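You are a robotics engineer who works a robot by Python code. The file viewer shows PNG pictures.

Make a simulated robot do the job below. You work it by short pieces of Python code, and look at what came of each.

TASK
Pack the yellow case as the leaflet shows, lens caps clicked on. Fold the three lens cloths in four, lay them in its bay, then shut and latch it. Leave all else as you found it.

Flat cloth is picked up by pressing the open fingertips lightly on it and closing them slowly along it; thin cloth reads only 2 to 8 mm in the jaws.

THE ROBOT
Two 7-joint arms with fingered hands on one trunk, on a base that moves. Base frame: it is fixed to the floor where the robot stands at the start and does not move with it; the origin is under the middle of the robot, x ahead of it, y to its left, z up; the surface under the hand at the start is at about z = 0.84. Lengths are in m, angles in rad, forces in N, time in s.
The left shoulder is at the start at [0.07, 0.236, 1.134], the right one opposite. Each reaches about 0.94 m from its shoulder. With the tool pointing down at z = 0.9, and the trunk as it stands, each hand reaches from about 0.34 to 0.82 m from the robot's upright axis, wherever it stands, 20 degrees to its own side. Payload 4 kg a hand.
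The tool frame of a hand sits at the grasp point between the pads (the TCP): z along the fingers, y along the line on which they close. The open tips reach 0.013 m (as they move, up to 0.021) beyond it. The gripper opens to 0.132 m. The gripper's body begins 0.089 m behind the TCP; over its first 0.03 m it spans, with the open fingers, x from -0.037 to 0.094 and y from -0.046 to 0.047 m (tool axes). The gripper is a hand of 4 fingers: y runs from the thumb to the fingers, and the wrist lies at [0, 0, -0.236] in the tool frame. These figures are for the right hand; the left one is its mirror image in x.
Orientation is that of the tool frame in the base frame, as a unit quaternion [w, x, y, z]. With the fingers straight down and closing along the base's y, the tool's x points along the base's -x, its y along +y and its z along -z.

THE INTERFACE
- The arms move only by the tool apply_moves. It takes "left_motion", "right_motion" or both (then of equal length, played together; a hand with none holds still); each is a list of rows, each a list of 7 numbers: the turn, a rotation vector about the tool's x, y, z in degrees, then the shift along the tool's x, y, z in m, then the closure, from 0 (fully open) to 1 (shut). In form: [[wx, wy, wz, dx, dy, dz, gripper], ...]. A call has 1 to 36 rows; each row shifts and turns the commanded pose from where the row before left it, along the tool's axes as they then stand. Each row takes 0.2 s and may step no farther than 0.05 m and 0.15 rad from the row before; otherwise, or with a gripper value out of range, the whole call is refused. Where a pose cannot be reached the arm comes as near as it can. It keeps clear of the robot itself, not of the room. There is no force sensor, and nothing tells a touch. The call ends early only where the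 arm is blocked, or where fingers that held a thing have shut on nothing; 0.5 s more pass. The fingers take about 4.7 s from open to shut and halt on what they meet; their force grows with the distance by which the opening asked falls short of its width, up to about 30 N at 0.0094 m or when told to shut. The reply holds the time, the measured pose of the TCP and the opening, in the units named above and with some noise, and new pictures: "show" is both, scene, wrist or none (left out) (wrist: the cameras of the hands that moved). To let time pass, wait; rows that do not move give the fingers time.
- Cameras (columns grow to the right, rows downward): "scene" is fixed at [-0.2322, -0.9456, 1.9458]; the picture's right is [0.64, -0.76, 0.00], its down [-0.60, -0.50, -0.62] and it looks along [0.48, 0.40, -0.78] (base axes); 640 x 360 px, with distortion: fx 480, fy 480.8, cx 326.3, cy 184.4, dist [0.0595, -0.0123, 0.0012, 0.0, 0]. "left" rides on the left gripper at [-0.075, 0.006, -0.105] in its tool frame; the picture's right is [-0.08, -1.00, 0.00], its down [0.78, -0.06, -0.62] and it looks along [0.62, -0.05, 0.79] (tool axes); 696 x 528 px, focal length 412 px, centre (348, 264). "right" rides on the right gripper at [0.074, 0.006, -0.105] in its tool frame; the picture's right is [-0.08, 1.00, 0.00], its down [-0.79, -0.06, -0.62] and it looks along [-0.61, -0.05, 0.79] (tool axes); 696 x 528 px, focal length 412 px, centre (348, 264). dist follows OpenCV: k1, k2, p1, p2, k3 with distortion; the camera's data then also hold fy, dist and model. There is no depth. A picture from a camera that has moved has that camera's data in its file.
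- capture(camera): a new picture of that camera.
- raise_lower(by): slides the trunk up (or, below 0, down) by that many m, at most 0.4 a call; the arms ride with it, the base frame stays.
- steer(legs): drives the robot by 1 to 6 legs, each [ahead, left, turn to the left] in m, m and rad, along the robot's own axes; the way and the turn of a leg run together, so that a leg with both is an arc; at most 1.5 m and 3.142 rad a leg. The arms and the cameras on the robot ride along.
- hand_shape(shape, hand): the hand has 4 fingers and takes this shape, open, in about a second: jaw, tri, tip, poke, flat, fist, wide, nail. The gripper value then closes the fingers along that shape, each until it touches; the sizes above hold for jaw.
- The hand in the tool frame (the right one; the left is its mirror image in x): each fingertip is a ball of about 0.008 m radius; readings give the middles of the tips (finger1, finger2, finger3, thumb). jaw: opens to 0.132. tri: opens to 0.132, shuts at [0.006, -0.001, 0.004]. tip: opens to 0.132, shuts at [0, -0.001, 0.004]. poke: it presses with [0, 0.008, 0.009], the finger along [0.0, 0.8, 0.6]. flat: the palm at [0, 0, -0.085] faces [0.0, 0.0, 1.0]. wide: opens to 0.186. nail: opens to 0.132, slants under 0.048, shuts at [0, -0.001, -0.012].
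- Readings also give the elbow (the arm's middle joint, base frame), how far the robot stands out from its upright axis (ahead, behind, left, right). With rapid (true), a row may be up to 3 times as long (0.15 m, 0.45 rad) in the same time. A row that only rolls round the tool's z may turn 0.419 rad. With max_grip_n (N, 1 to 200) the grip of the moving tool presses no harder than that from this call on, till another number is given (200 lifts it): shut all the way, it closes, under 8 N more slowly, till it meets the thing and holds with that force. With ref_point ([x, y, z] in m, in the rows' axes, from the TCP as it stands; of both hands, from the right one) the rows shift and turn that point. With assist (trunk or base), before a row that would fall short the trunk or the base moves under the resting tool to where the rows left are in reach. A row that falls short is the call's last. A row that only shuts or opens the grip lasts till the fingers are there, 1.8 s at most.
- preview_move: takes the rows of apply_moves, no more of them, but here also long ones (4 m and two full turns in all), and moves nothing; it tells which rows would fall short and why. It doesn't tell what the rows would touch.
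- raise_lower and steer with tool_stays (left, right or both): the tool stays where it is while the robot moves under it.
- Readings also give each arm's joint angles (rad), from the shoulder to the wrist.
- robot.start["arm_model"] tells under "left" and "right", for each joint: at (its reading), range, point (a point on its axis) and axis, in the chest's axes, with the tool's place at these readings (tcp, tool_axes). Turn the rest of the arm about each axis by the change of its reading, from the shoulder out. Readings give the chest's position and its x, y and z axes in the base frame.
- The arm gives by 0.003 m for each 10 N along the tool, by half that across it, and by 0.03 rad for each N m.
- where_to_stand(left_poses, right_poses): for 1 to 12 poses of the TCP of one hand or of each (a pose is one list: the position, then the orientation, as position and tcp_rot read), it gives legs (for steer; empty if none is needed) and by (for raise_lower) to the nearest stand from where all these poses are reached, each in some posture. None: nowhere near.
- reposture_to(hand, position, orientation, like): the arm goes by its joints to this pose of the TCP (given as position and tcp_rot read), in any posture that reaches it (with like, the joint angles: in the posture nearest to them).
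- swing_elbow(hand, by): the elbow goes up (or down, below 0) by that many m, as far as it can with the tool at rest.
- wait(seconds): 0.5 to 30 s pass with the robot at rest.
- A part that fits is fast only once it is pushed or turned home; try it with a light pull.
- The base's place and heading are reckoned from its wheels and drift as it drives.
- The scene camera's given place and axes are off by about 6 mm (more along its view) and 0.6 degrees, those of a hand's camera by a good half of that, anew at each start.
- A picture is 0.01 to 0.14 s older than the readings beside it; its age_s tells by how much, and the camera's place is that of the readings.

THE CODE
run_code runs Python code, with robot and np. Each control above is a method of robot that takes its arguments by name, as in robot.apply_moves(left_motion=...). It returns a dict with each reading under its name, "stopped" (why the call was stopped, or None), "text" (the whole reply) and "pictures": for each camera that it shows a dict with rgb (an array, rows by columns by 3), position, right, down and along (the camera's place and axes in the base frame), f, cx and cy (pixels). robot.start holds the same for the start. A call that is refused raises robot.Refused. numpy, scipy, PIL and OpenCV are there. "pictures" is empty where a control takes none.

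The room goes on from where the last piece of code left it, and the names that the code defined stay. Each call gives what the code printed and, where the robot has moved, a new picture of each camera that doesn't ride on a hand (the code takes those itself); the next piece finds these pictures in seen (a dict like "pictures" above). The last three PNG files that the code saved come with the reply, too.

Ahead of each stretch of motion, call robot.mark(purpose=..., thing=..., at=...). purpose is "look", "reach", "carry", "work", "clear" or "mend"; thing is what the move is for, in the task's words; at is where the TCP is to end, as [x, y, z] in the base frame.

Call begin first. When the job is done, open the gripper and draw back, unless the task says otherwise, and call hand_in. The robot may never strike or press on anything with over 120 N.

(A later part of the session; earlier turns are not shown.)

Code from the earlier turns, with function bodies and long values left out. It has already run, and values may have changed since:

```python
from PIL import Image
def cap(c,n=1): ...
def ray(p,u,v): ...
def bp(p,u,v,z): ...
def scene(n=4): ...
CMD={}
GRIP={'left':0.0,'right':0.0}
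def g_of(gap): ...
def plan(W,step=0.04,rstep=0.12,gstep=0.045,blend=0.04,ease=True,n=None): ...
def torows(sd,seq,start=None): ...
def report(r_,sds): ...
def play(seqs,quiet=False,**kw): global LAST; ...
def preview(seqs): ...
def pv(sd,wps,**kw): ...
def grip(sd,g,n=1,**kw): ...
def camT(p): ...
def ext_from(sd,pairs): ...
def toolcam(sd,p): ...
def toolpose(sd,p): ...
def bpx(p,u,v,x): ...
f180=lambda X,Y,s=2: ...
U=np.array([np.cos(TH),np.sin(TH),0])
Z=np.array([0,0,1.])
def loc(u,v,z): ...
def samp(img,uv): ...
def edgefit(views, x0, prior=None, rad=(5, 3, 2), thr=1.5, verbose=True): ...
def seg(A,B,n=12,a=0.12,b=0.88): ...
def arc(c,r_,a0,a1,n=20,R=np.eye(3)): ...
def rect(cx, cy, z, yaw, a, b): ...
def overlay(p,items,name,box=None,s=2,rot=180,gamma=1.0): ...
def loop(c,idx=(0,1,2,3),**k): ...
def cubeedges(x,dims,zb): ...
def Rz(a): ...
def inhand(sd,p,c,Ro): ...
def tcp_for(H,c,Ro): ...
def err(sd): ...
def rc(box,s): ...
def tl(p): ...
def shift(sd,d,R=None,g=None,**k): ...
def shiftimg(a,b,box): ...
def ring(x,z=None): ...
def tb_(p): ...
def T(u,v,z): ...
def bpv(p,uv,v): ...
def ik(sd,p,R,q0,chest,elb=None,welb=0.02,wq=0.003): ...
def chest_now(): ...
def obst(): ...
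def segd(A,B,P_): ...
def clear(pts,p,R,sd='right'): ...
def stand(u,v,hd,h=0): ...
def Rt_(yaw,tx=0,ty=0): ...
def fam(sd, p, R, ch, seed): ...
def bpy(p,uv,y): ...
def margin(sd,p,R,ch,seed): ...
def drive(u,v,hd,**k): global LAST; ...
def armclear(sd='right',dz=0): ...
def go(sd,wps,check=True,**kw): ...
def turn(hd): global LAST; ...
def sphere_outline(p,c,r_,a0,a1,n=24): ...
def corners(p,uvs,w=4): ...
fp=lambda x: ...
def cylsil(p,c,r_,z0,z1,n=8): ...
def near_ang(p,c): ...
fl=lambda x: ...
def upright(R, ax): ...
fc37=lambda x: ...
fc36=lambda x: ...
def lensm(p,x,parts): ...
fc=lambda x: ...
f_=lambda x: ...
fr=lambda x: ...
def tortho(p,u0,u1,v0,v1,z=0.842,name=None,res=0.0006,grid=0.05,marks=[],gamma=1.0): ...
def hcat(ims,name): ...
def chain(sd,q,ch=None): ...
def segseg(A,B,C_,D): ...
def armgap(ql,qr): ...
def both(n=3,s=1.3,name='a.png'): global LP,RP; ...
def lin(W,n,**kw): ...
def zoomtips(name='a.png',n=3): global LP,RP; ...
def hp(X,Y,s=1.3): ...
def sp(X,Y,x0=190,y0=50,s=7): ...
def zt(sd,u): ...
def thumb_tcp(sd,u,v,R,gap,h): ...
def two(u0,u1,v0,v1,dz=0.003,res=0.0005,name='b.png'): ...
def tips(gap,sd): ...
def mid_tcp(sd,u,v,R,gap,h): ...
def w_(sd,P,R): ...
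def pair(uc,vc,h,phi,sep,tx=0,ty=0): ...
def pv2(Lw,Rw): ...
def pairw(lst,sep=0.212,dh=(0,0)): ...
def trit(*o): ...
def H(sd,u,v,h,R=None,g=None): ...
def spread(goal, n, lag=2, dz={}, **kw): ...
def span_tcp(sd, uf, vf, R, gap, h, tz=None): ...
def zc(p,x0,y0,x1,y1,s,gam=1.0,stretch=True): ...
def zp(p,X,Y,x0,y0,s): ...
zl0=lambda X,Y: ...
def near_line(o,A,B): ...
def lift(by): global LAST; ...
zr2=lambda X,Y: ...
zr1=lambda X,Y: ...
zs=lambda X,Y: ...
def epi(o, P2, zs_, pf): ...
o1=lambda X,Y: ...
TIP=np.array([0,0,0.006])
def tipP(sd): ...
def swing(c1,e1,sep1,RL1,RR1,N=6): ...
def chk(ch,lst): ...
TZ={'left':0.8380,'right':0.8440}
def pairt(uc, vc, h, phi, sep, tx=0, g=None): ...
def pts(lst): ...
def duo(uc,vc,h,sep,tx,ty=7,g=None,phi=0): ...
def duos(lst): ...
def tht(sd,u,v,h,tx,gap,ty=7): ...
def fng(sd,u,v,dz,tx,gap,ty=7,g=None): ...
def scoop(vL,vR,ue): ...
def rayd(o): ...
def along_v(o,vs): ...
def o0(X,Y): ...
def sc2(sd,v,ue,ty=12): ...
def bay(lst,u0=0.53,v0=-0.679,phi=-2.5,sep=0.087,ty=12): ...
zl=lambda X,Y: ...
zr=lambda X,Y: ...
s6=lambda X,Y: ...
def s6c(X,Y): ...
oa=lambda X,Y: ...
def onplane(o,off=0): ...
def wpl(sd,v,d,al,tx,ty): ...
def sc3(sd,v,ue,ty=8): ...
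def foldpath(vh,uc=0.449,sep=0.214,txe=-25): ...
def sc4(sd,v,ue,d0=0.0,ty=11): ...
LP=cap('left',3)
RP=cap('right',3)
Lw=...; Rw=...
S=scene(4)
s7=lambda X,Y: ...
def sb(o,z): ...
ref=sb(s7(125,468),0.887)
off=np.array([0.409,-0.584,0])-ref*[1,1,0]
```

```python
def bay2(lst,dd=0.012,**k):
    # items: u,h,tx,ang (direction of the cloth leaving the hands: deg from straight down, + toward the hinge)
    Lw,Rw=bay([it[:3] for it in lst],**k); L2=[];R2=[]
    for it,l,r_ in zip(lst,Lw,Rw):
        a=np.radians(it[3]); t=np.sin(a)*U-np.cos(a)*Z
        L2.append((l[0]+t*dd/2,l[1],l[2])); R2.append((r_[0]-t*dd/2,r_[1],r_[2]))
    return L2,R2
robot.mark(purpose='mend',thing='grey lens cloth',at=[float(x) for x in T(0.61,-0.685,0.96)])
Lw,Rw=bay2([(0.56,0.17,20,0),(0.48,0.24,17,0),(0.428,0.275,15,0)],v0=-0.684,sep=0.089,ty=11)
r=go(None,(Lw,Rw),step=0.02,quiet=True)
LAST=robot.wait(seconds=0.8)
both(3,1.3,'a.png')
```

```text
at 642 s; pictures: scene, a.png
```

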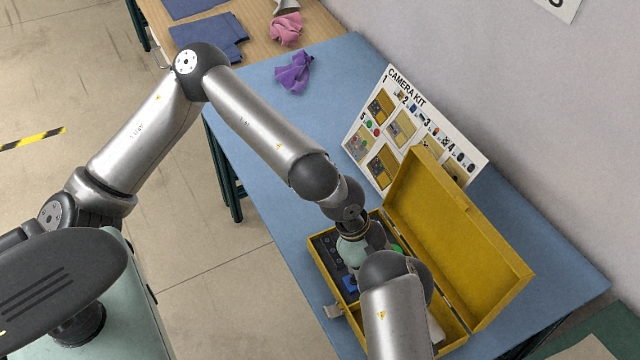

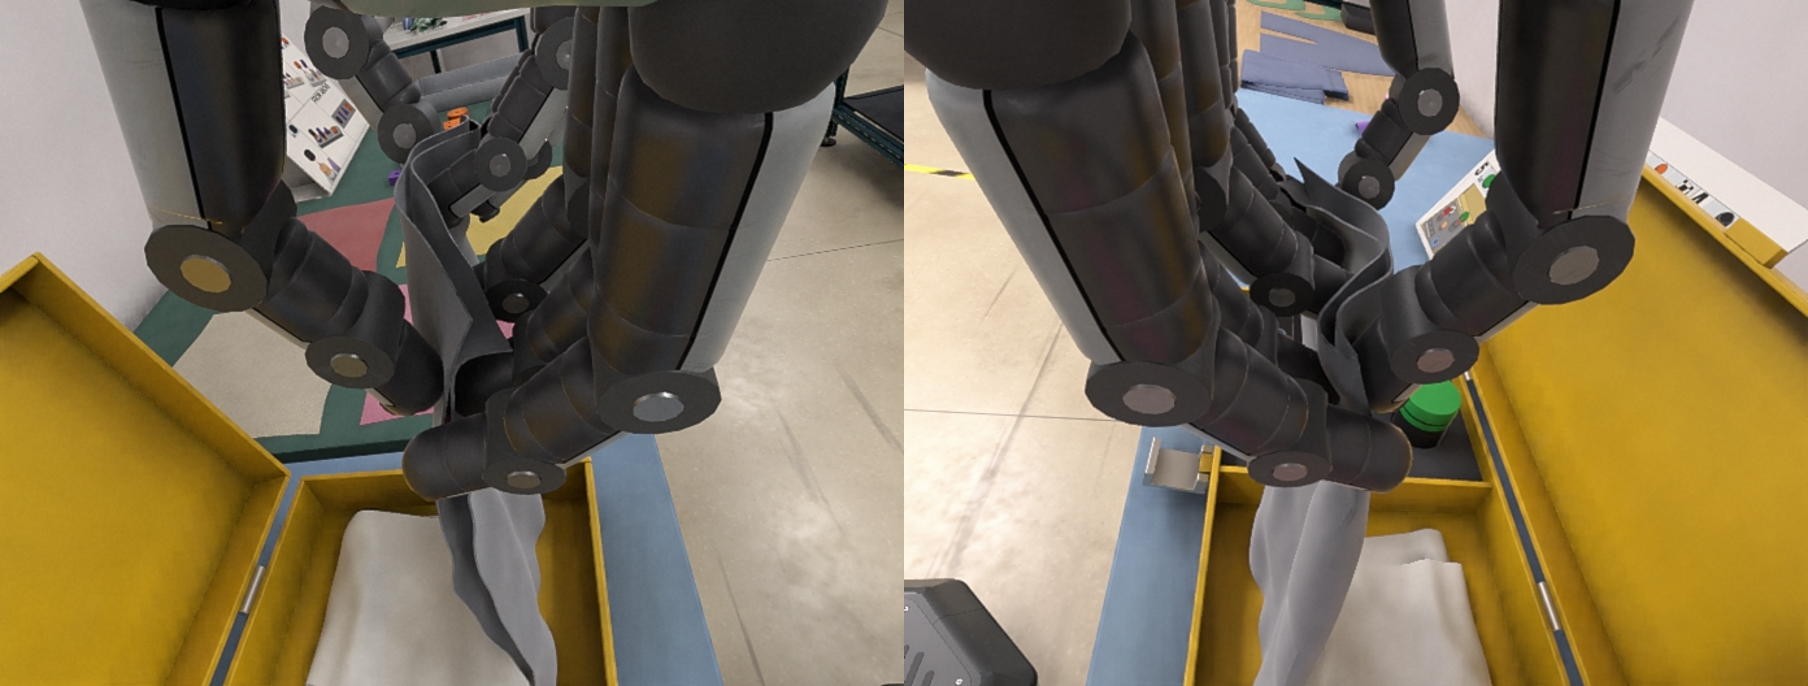

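```python
robot.mark(purpose='work',thing='grey lens cloth',at=[float(x) for x in T(0.61,-0.685,0.96)])
Lw,Rw=bay2([(0.434,0.25,15,0),(0.46,0.228,15,-5),(0.525,0.198,17,-12),(0.596,0.160,21,-18),(0.611,0.122,24,-8)],v0=-0.684,sep=0.089,ty=11)
r=go(None,(Lw,Rw),step=0.016)
both(3,1.3,'a.png')
S=scene(4); Image.fromarray(S['rgb']).crop((330,240,510,360)).resize((1260,840),Image.BICUBIC).save('b.png')
```

```text
left at [ 0.3385 -0.8189  0.9544] err mm [0.4 2.  0.3] rot err deg [-0.15  0.04  0.07] gap 0.0 q [1.859, 0.009, -2.098, 1.194, -0.834, 0.131, -0.316]
right at [ 0.3038 -0.9027  0.9719] err mm [-0.1  0.3 -0. ] rot err deg [ 0.24  0.31 -0.06] gap 0.0 q [1.927, 0.532, -2.089, 1.52, -0.873, 0.044, -0.496]
t 646.0 chest [-0.2954, -0.5051, 1.2338] stopped: None
at 646 s; pictures: scene, a.png, b.png
```

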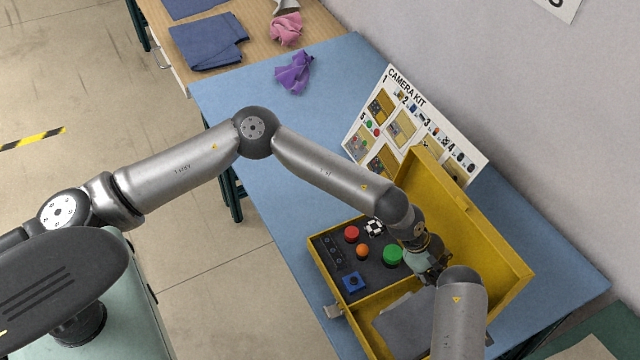

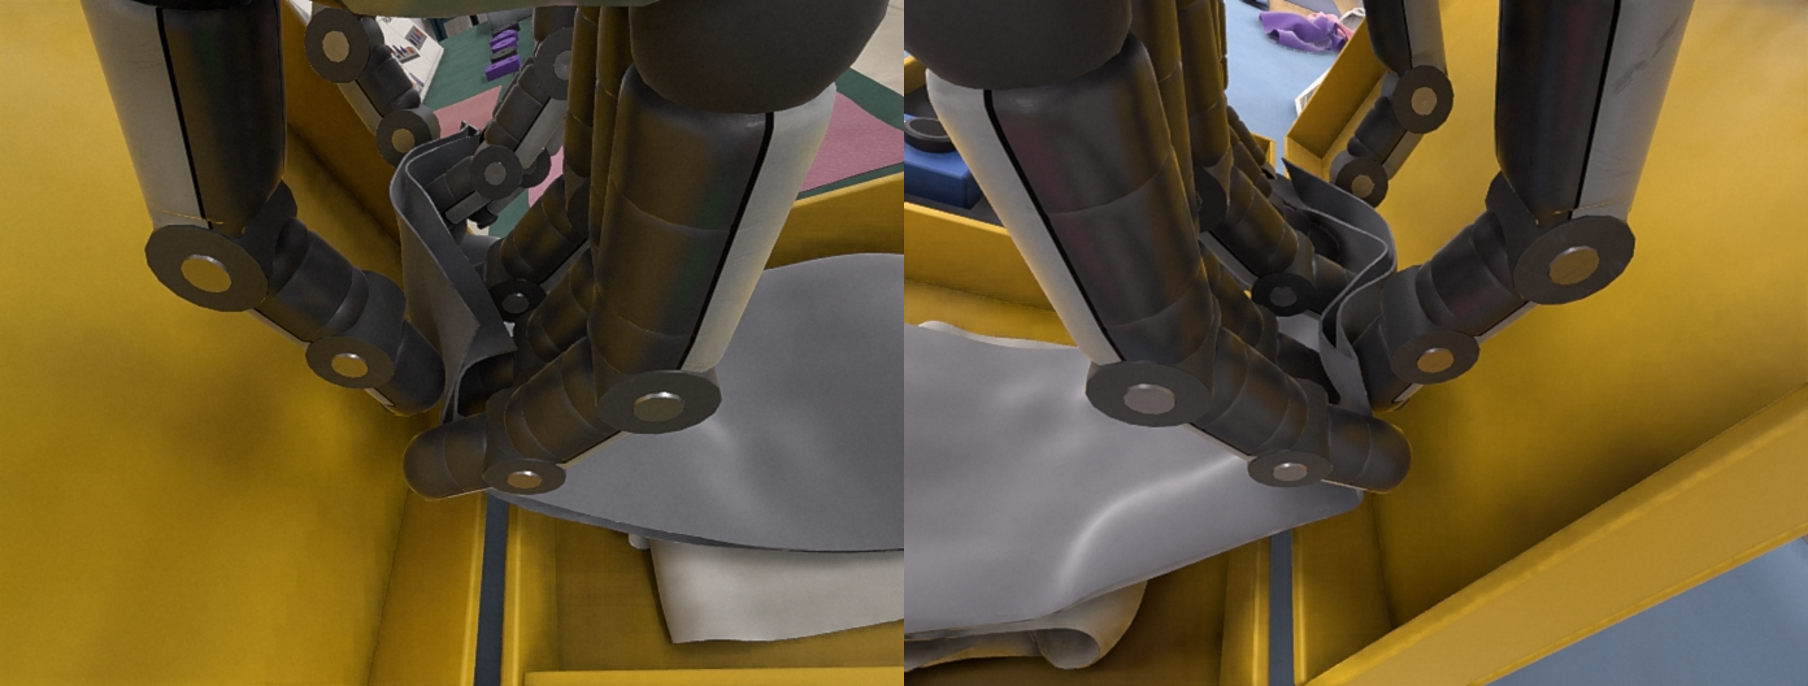

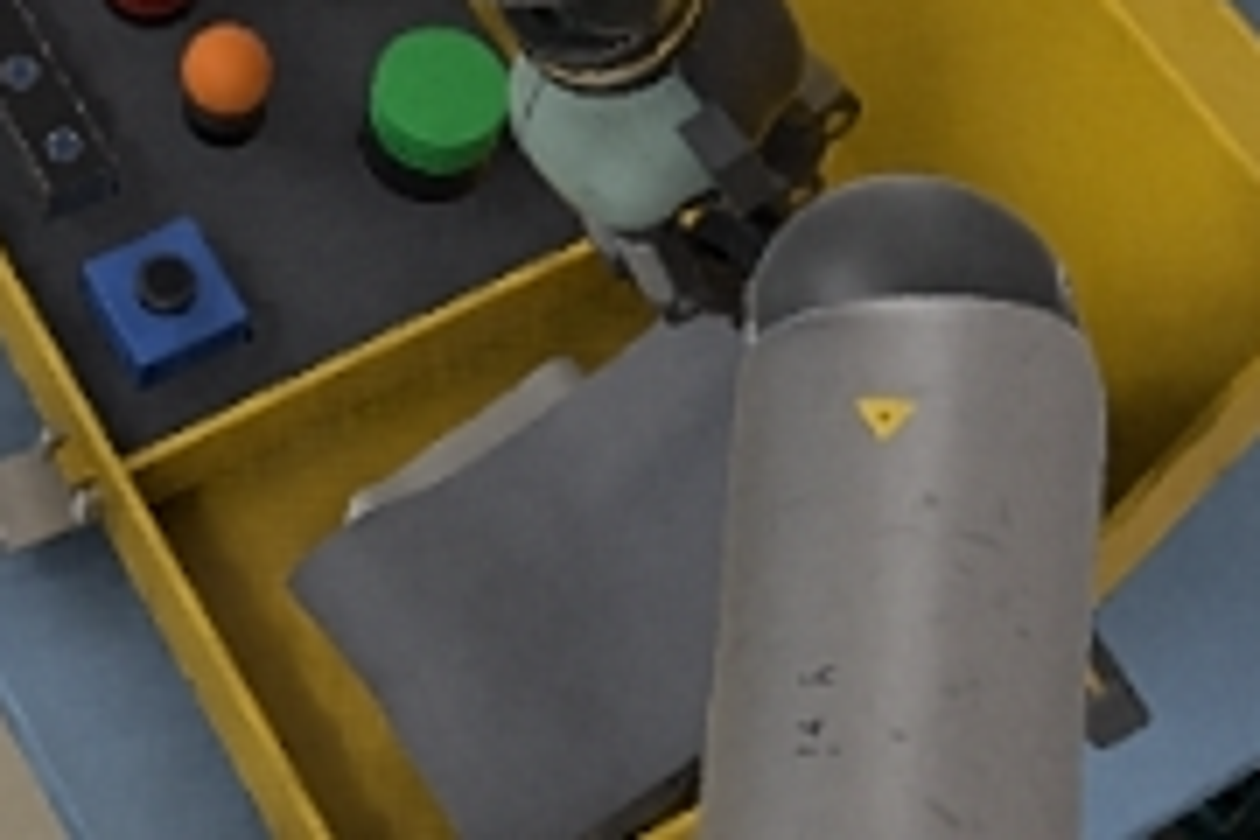

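```python
robot.mark(purpose='work',thing='grey lens cloth',at=[float(x) for x in T(0.488,-0.686,0.885)])
Lw,Rw=bay2([(0.592,0.104,23,0),(0.555,0.101,20,20),(0.517,0.078,15,45),(0.488,0.045,6,65)],v0=-0.688,sep=0.088,ty=10)
r=go(None,(Lw,Rw),step=0.012)
both(3,1.3,'a.png')
```

```text
left at [ 0.2298 -0.7758  0.8808] err mm [0.2 2.1 0.3] rot err deg [ 0.26 -0.05 -0.22] gap 0.0 q [1.773, 0.037, -2.056, 1.346, -0.942, 0.236, -0.232]
right at [ 0.1844 -0.8541  0.8916] err mm [0.3 0.4 0.1] rot err deg [-0.01  0.2  -0.  ] gap 0.0 q [1.857, 0.588, -2.108, 1.716, -0.965, 0.15, -0.393]
t 649.4 chest [-0.2955, -0.5052, 1.2336] stopped: None
at 649 s; pictures: scene, a.png
```

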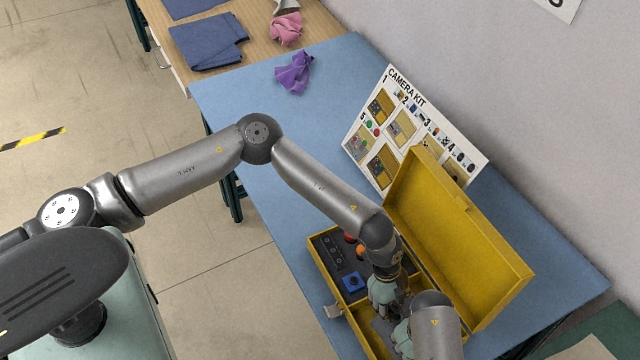

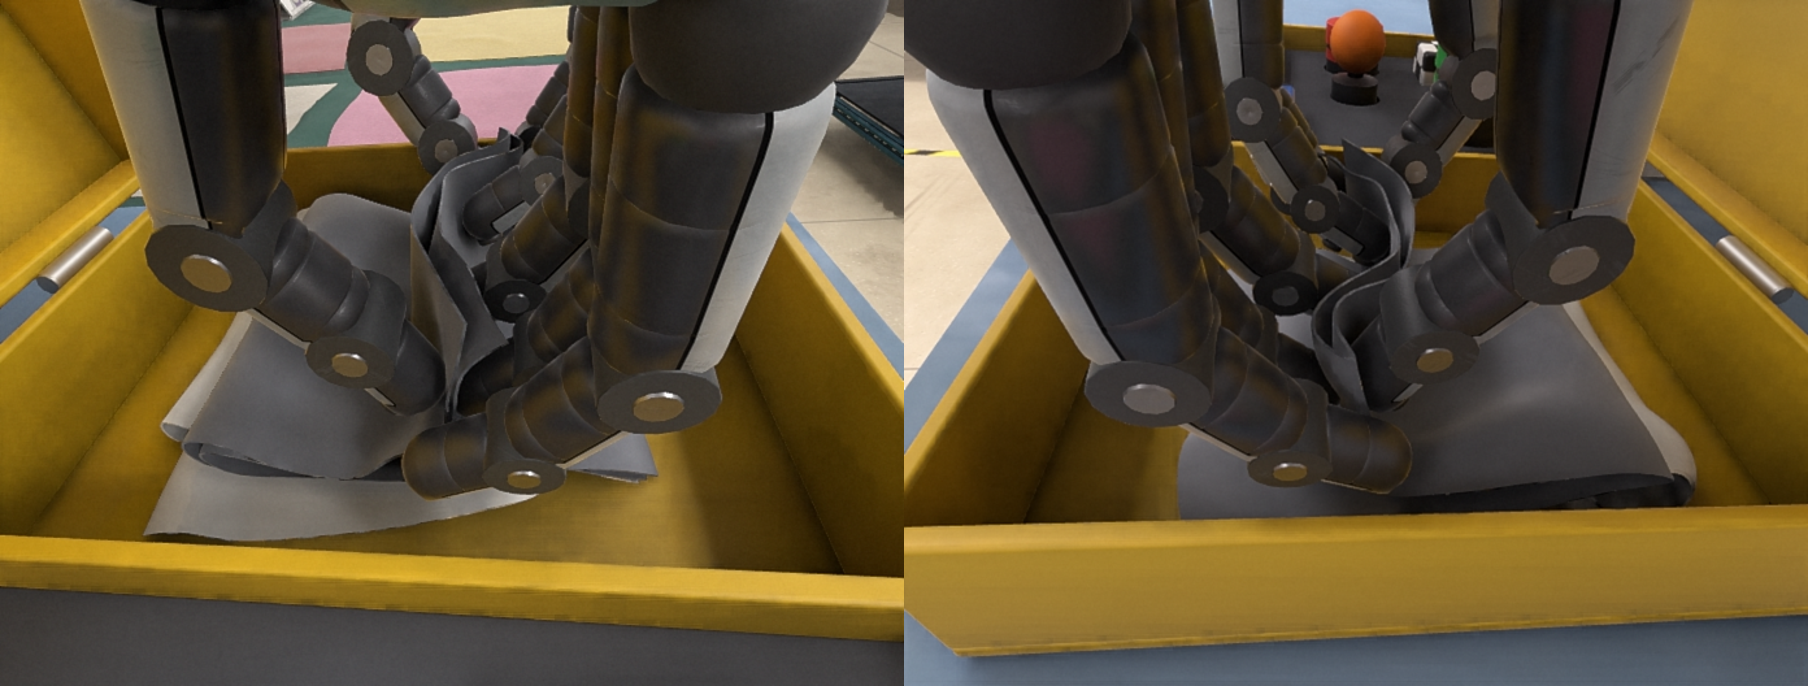

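```python
print([np.round(tb_(bp(*hp(X,Y),z)),4).tolist() for X,Y,z in [(657,474,0.852),(185,445,0.862),(1178,470,0.86),(1675,480,0.87)]])
robot.mark(purpose='clear',thing='grey lens cloth',at=[float(x) for x in T(0.44,-0.68,0.97)])
g14=float(g_of(0.015))
r=lin({'left':(None,None,g14),'right':(None,None,g14)},4,quiet=True)
print(LAST['left_finger_gap'],LAST['right_finger_gap'])
Lw,Rw=bay2([(0.472,0.039,-2,80),(0.448,0.039,-6,90),(0.437,0.055,-6,90),(0.44,0.13,0,90)],dd=0.006,v0=-0.688,sep=0.088,ty=9)
r=go(None,(Lw,Rw),step=0.009)
both(3,1.3,'a.png')
two(0.38,0.64,-0.80,-0.56,0.028,0.0004,'b.png')
```

```text
[[0.4448, -0.6284, 0.852], [0.5672, -0.6329, 0.862], [0.4361, -0.7349, 0.86], [0.563, -0.7536, 0.87]]
0.0142 0.0145
left at [ 0.1837 -0.7561  0.9681] err mm [0.4 1.6 0.1] rot err deg [-0.01  0.03  0.03] gap 0.0145 q [1.929, 0.082, -1.953, 1.482, -1.084, 0.412, -0.157]
right at [ 0.142  -0.836   0.9736] err mm [-0.4  0.1 -0.4] rot err deg [-0.16 -0.16  0.3 ] gap 0.0148 q [2.012, 0.627, -2.035, 1.826, -1.134, 0.346, -0.314]
t 655.2 chest [-0.2959, -0.5047, 1.2332] stopped: None
at 655 s; pictures: scene, a.png, b.png
```

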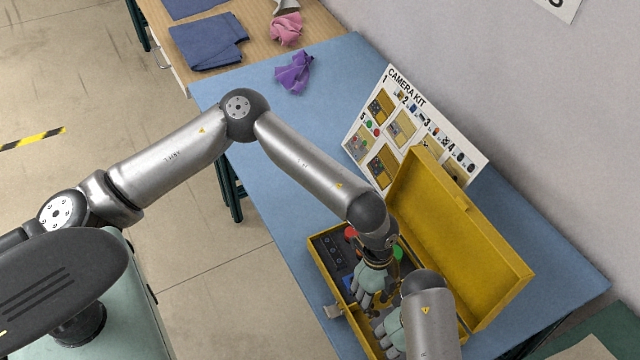

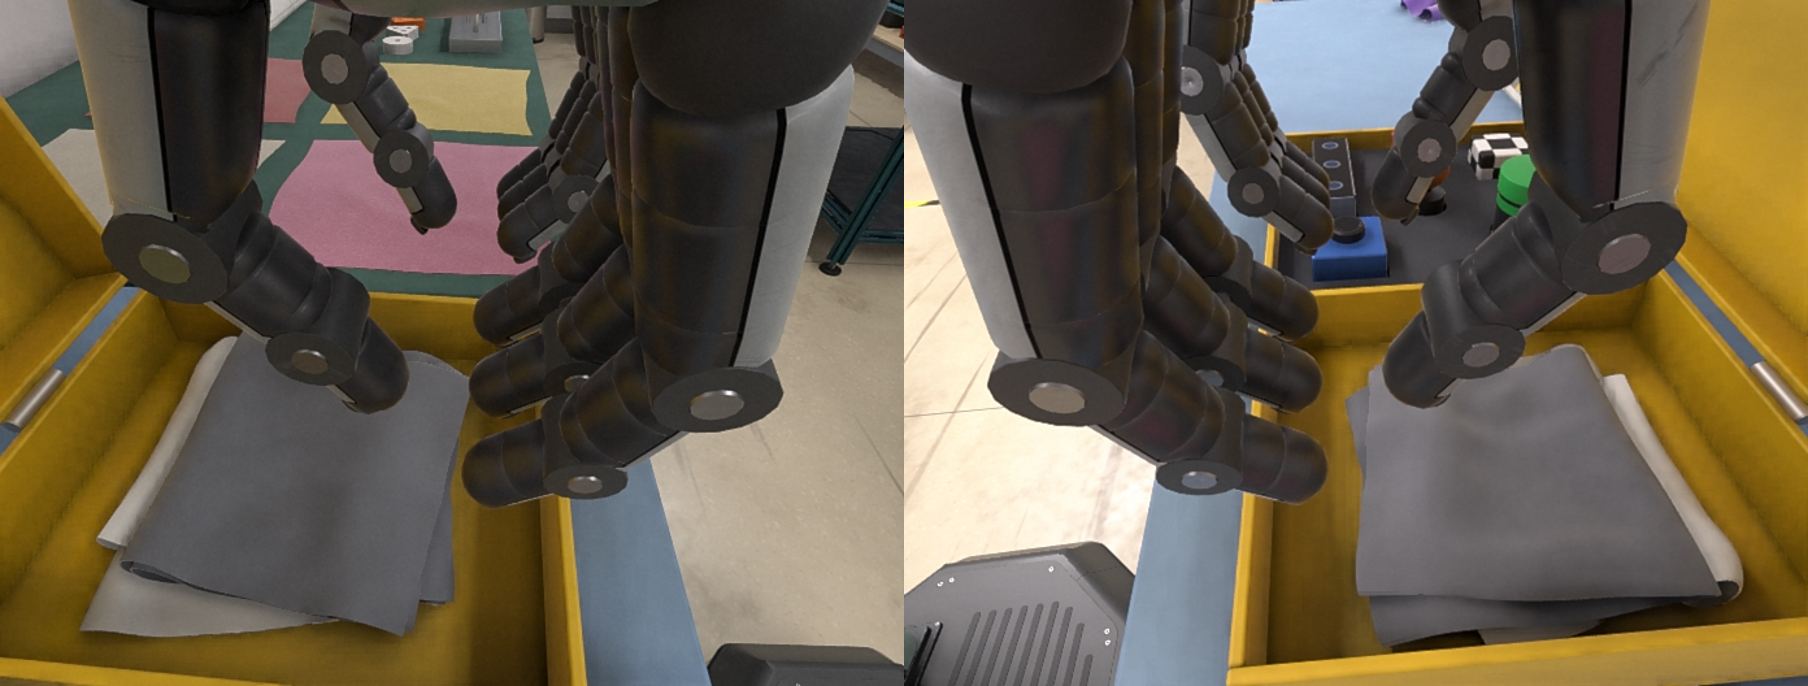

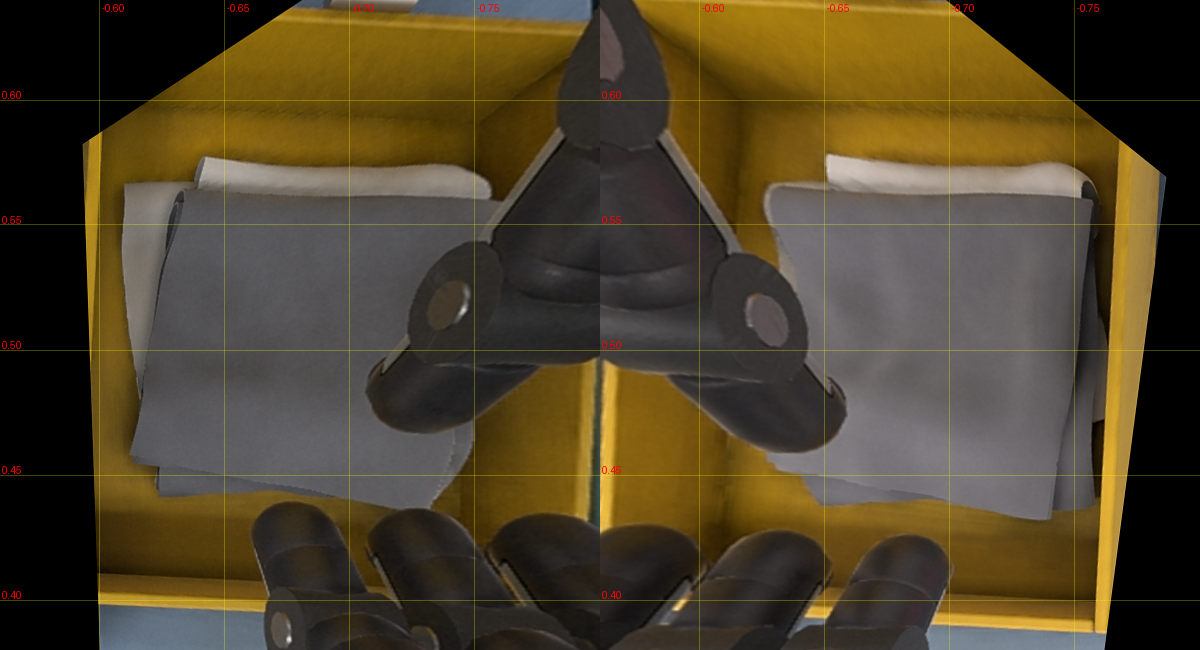

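```python
robot.mark(purpose='reach',thing='purple lens cloth',at=[float(x) for x in T(0.59,0.13,1.03)])
Lw=[(T(0.43,-0.56,1.04),Rt_(90,5,8),None),(T(0.40,-0.36,1.06),Rt_(100,15,10),0.2)]
Rw=[(T(0.44,-0.70,1.03),Rt_(95,2,-5),None),(T(0.465,-0.56,1.03),Rt_(115,12,0),0.2)]
r=go(None,(Lw,Rw),step=0.04,gstep=0.15,quiet=True)
r=drive(0.03,0.11,0)
for sd in ('left','right'):
    LAST=robot.hand_shape(shape='tip',hand=sd); GRIP[sd]=0
both(5,1.3,'a.png')
```

```text
leg [0.1284 0.6887] -0.0020098014227978855 now [0.0309 0.1062 0.    ] -0.05673419935354033 None
left [0.5277 0.3255 1.0593] [2.274, 0.942, -1.997, 2.208, -1.239, 0.18, -0.127]
right [0.594  0.1227 1.029 ] [2.098, 0.161, -1.965, 1.642, -1.122, 0.311, -0.496]
at 664 s; pictures: scene, a.png
```

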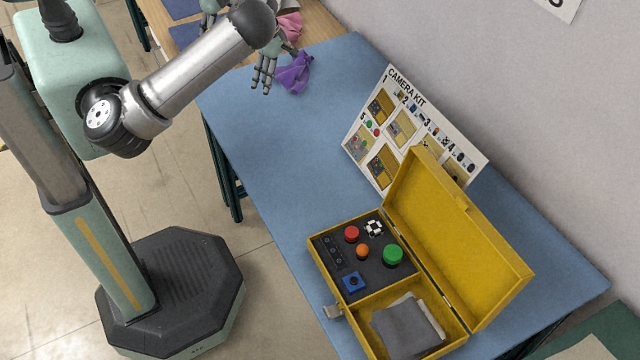

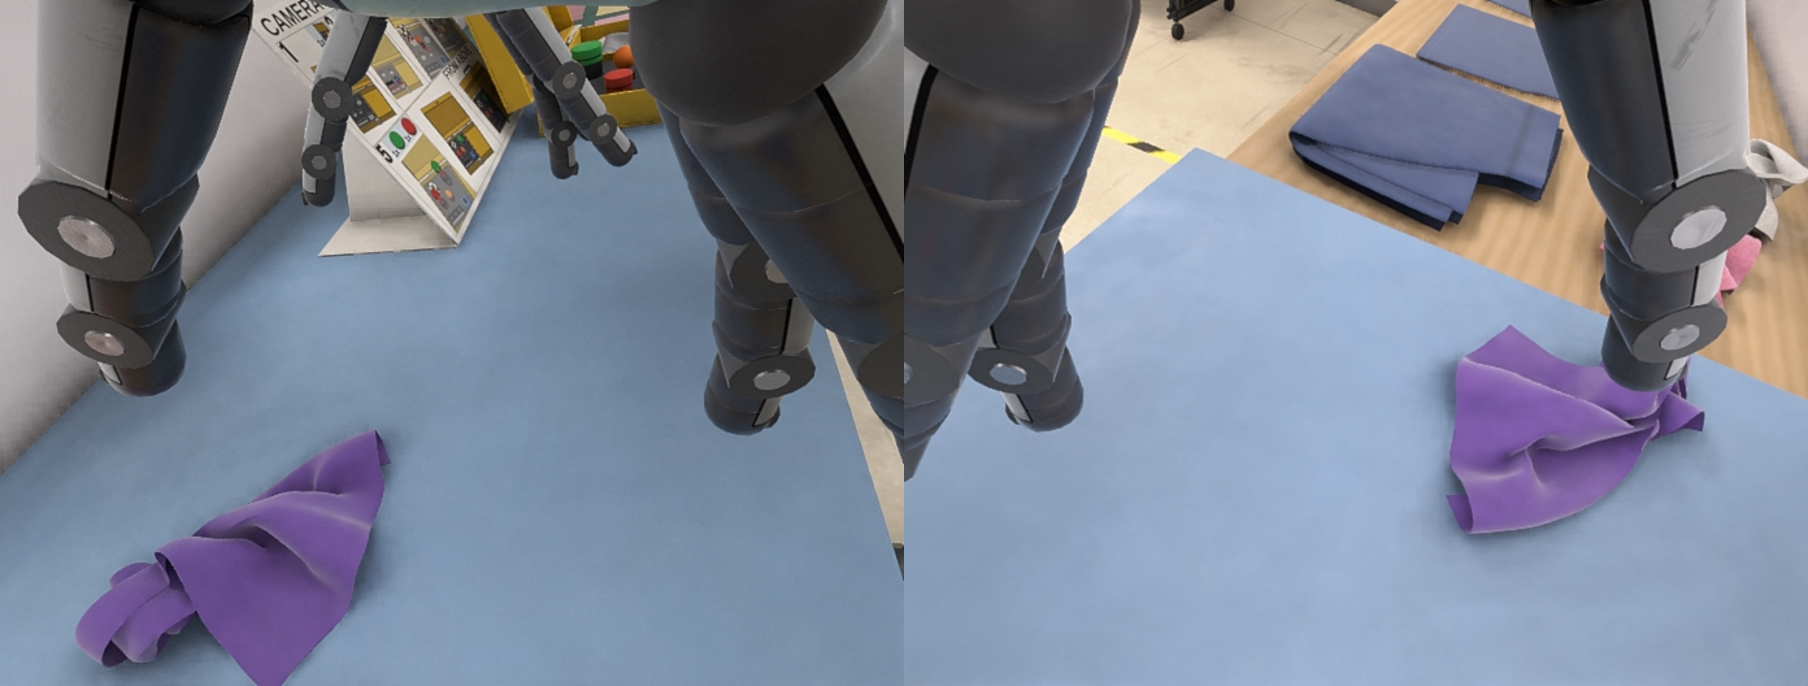

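```python
a=zc(LP,50,320,320,528,5.5,1.0); a.save('a.png')
b=zc(RP,400,235,630,425,6,1.0); b.save('b.png')
```

```text
at 664 s; pictures: a.png, b.png
```

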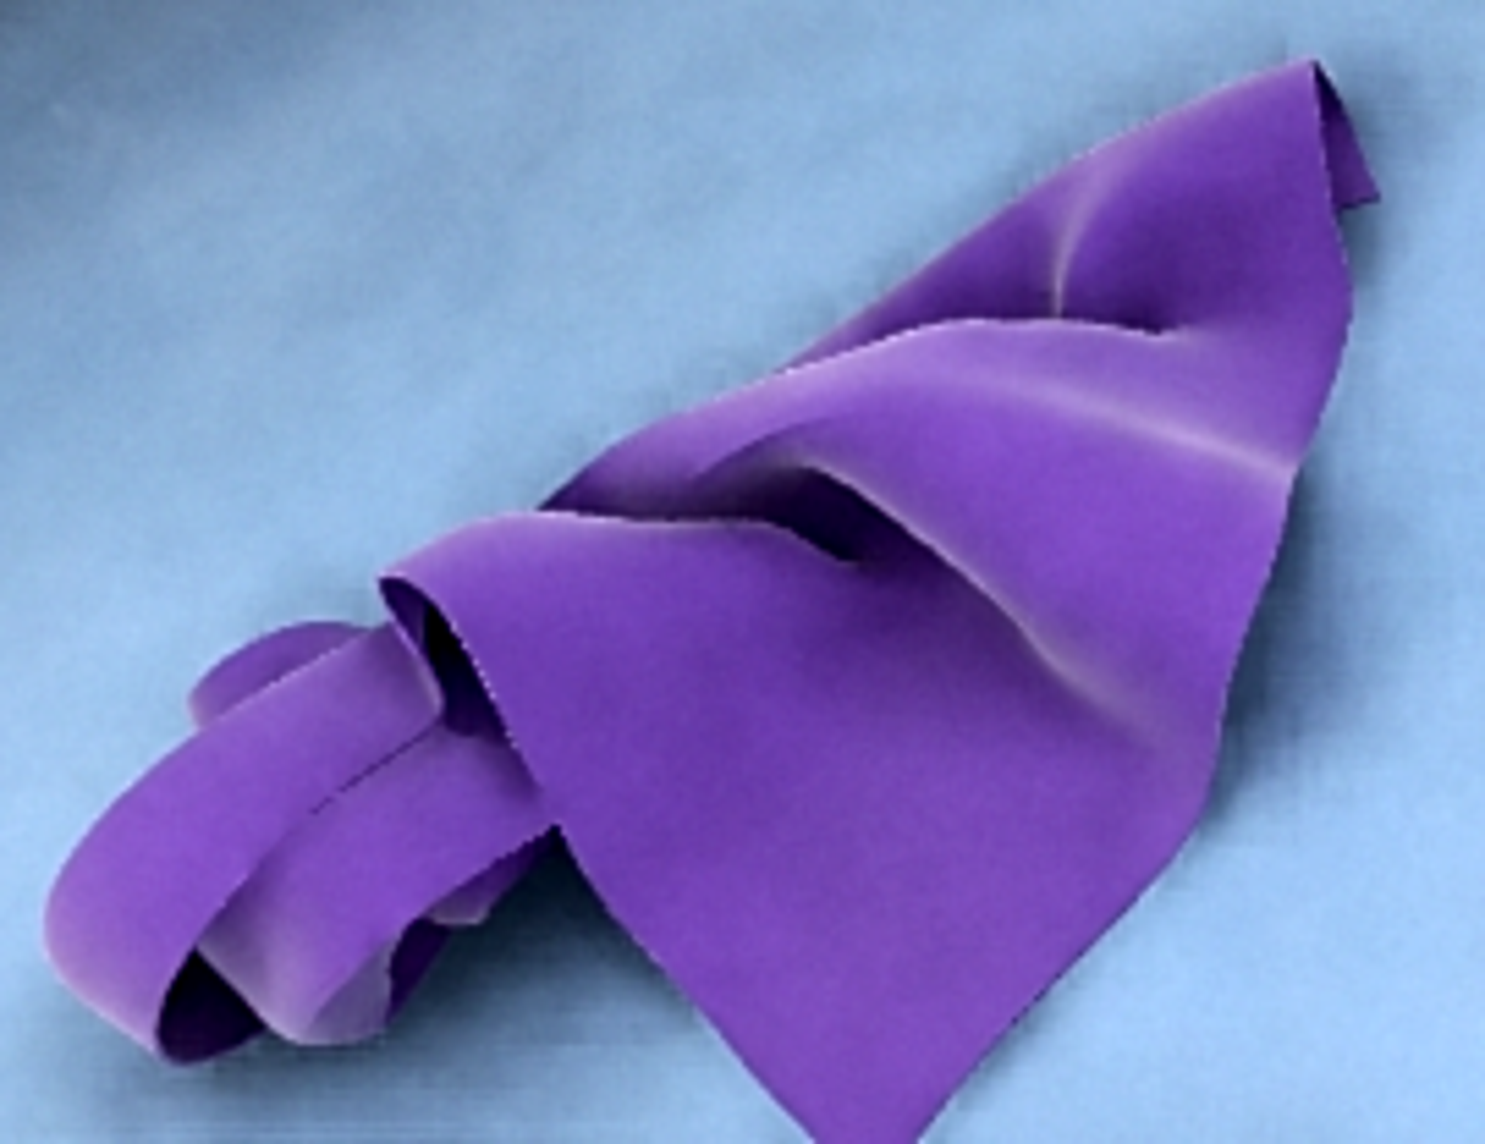

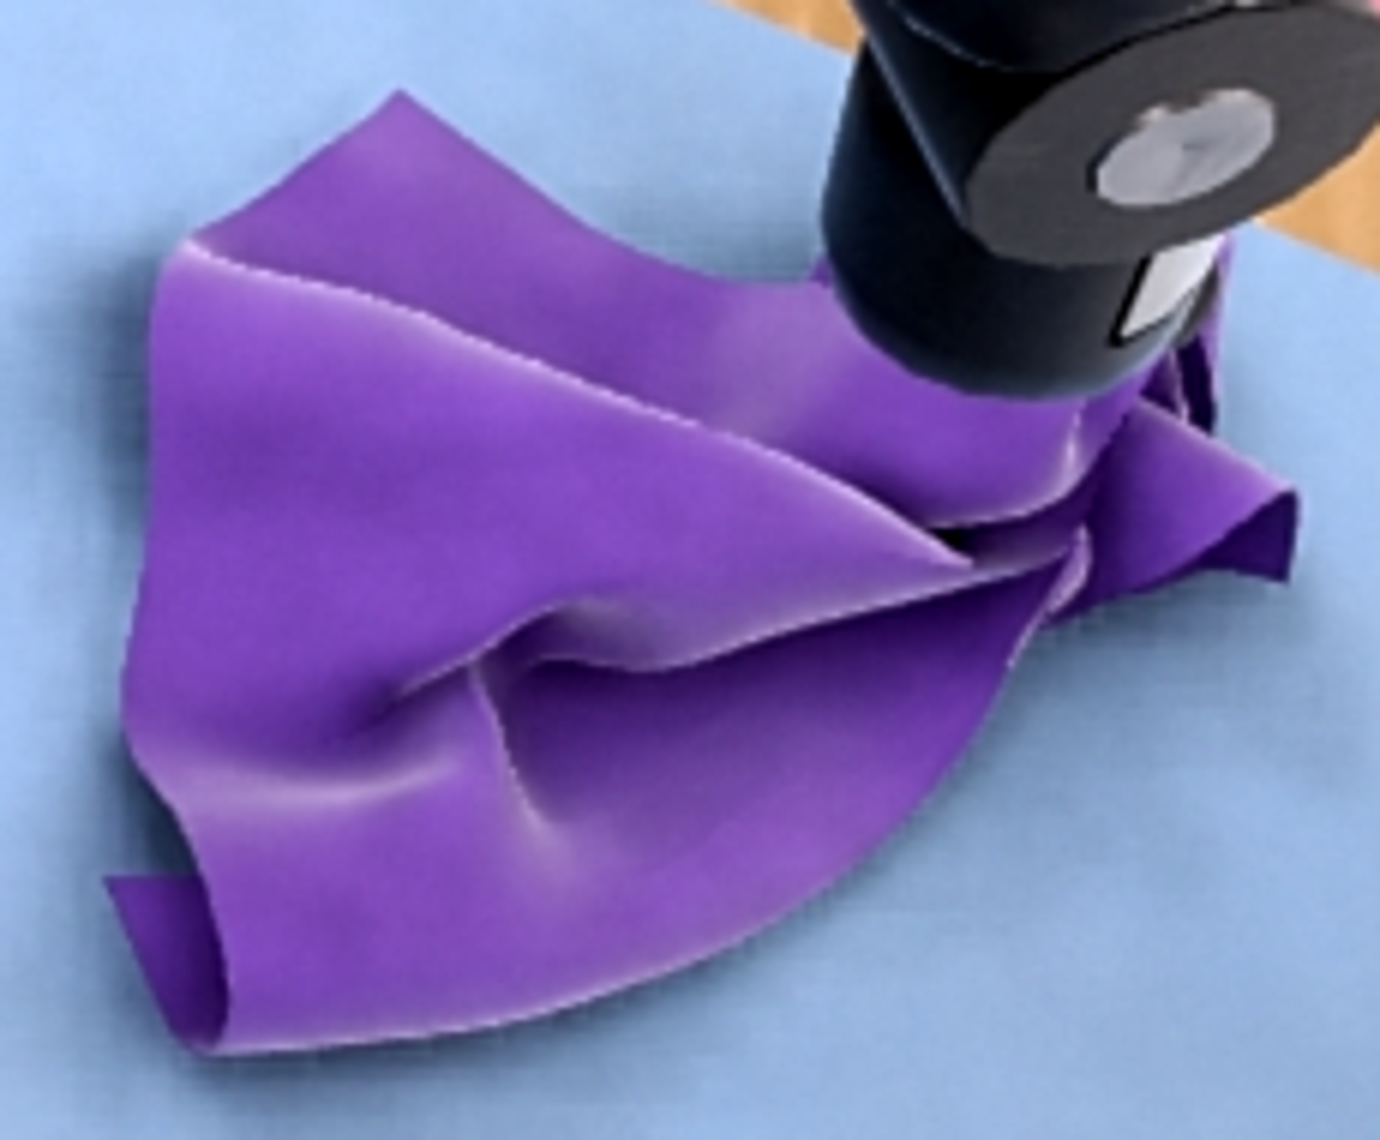

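```python
zl=lambda X,Y: zp(LP,X,Y,50,320,5.5); zr=lambda X,Y: zp(RP,X,Y,400,235,6)
print('B',trit(zl(1380,200),zr(105,878)))
print('roll end',trit(zl(1315,60),zr(205,1052)))
print('ridge',trit(zl(1195,825),zr(188,240)))
print('arch',trit(zl(1297,470),zr(125,730)))
print('A',np.round(tb_(bp(*zr(400,90),0.846)),4),np.round(tb_(bp(*zl(868,1200),0.84)),4))
print('side edge L',[np.round(tb_(bp(*zl(X,Y),z)),3).tolist() for X,Y,z in [(810,1140,0.841),(700,1010,0.843),(600,900,0.848),(555,825,0.855)]])
print('side edge R',[np.round(tb_(bp(*zr(X,Y),z)),3).tolist() for X,Y,z in [(500,165,0.847),(600,240,0.848),(700,278,0.851),(810,280,0.858)]])
print('roll side R',[np.round(tb_(bp(*zr(X,Y),z)),3).tolist() for X,Y,z in [(205,1052,0.853),(400,1040,0.853),(600,1000,0.853),(800,905,0.853)]])
two(0.62,0.86,0.15,0.42,0.012,0.0004,'b.png')
```

```text
B (array([0.6658, 0.2063, 0.8372]), array([0.0008, 0.0008]))
roll end (array([0.682 , 0.1849, 0.8478]), array([0.0022, 0.0022]))
ridge (array([0.652 , 0.3139, 0.8414]), array([0.0007, 0.0007]))
arch (array([0.6716, 0.2456, 0.8129]), array([0.0039, 0.0039]))
A [0.6774 0.3598 0.846 ] [0.6784 0.3655 0.84  ]
side edge L [[0.69, 0.361, 0.841], [0.714, 0.351, 0.843], [0.736, 0.342, 0.848], [0.744, 0.336, 0.855]]
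side edge R [[0.696, 0.351, 0.847], [0.714, 0.343, 0.848], [0.73, 0.34, 0.851], [0.744, 0.342, 0.858]]
roll side R [[0.678, 0.181, 0.853], [0.701, 0.193, 0.853], [0.725, 0.21, 0.853], [0.751, 0.235, 0.853]]
at 664 s; pictures: b.png
```

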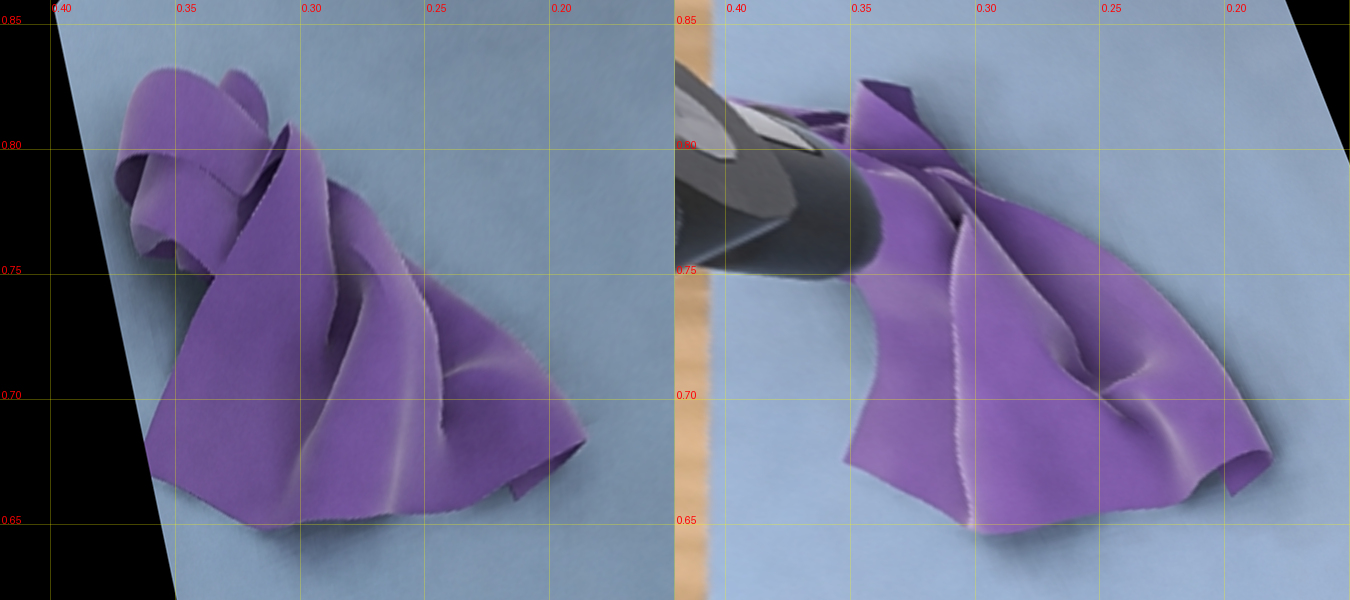

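```python
robot.mark(purpose='reach',thing='purple lens cloth',at=[float(x) for x in T(0.688,0.201,0.863)])
R0=Rt_(200,tx=0,ty=6)
Rw=[(T(0.675,0.19,0.94),Rt_(190,0,6),g_of(0.06)),(T(0.688,0.201,TZ['right']+0.014)-R0@TIP,R0,g_of(0.05))]
pL,RL_=CMD['left']
Lw=[(T(0.52,0.36,1.06),Rt_(100,10,35),g_of(0.11)),(T(0.52,0.37,1.05),Rt_(100,5,50),g_of(0.10))]
r=go(None,(Lw,Rw),step=0.025,gstep=0.08,rstep=0.15)
RP=cap('right',2)
zc(RP,100,150,600,500,2.4,0.8).save('a.png')
```

```text
left at [0.6173 0.1534 1.0506] err mm [-1.3 -3.5  0.6] rot err deg [-0.24 -0.12  0.07] gap 0.1015 q [2.089, 1.463, -2.037, 2.021, -0.845, 0.604, -0.586]
right at [ 0.7139 -0.0632  0.8636] err mm [ 0.4 -1.8 -0.4] rot err deg [-0.06 -0.15  0.06] gap 0.0493 q [1.679, -0.38, -2.375, 0.656, -0.967, 0.627, -2.246]
t 668.3 chest [0.0709, 0.0873, 1.2334] stopped: None
at 668 s; pictures: scene, a.png
```

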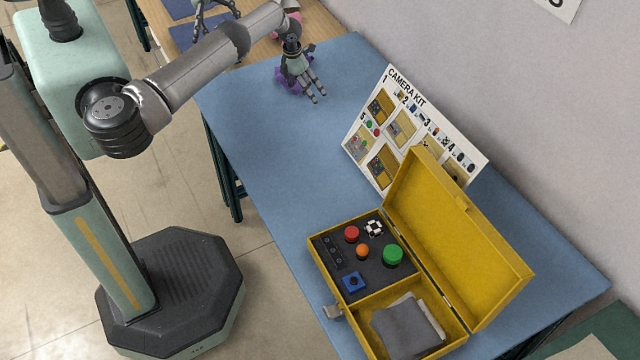

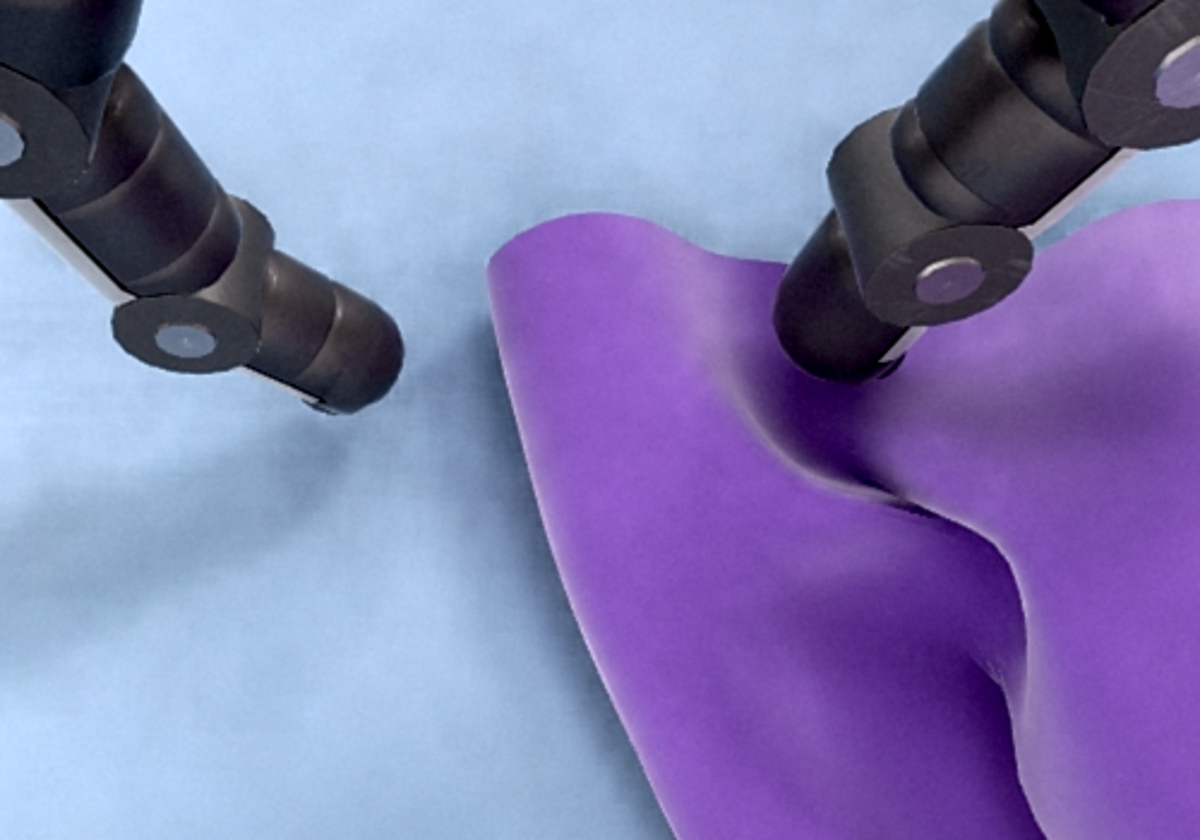

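```python
r=grip('right',1.0,1,max_grip_n=10,quiet=True); r=grip('right',1.0,3,max_grip_n=10)
robot.mark(purpose='carry',thing='purple lens cloth',at=[float(x) for x in T(0.56,0.09,1.22)])
Rw=[(T(0.675,0.19,0.94),Rt_(192,0,6),None),(T(0.63,0.15,1.08),Rt_(150,8,5),None),(T(0.56,0.09,1.22),Rt_(100,15,0),None)]
Lw=[(T(0.52,0.37,1.05),Rt_(100,5,55),None),(T(0.52,0.33,1.05),Rt_(100,3,65),g_of(0.085)),(T(0.53,0.25,1.05),Rt_(102,0,76),g_of(0.07))]
r=go(None,(Lw,Rw),step=0.03,rstep=0.14)
LAST=robot.wait(seconds=0.8)
both(3,1.3,'a.png')
S=scene(4); Image.fromarray(S['rgb']).crop((170,0,350,180)).resize((1080,1080),Image.BICUBIC).save('b.png')
```

```text
right at [ 0.7139 -0.0625  0.8637] err mm [ 0.4 -1.1 -0.3] rot err deg [-0.06 -0.15  0.06] gap 0.0 q [1.679, -0.382, -2.375, 0.656, -0.967, 0.627, -2.246]
t 672.3 chest [0.0709, 0.0876, 1.2334] stopped: None
left at [0.5833 0.0384 1.0499] err mm [-1.2 -3.  -0.1] rot err deg [-0.16 -0.06  0.04] gap 0.0699 q [1.761, 1.332, -2.121, 2.053, -0.049, 0.607, -0.344]
right at [ 0.554  -0.1207  1.2198] err mm [-0.6 -2.1 -0.2] rot err deg [ 0.2   0.12 -0.16] gap 0.0 q [2.532, 0.208, -1.969, 1.658, -1.22, 0.663, -0.297]
t 676.1 chest [0.0702, 0.0866, 1.2331] stopped: None
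at 680 s; pictures: scene, a.png, b.png
```

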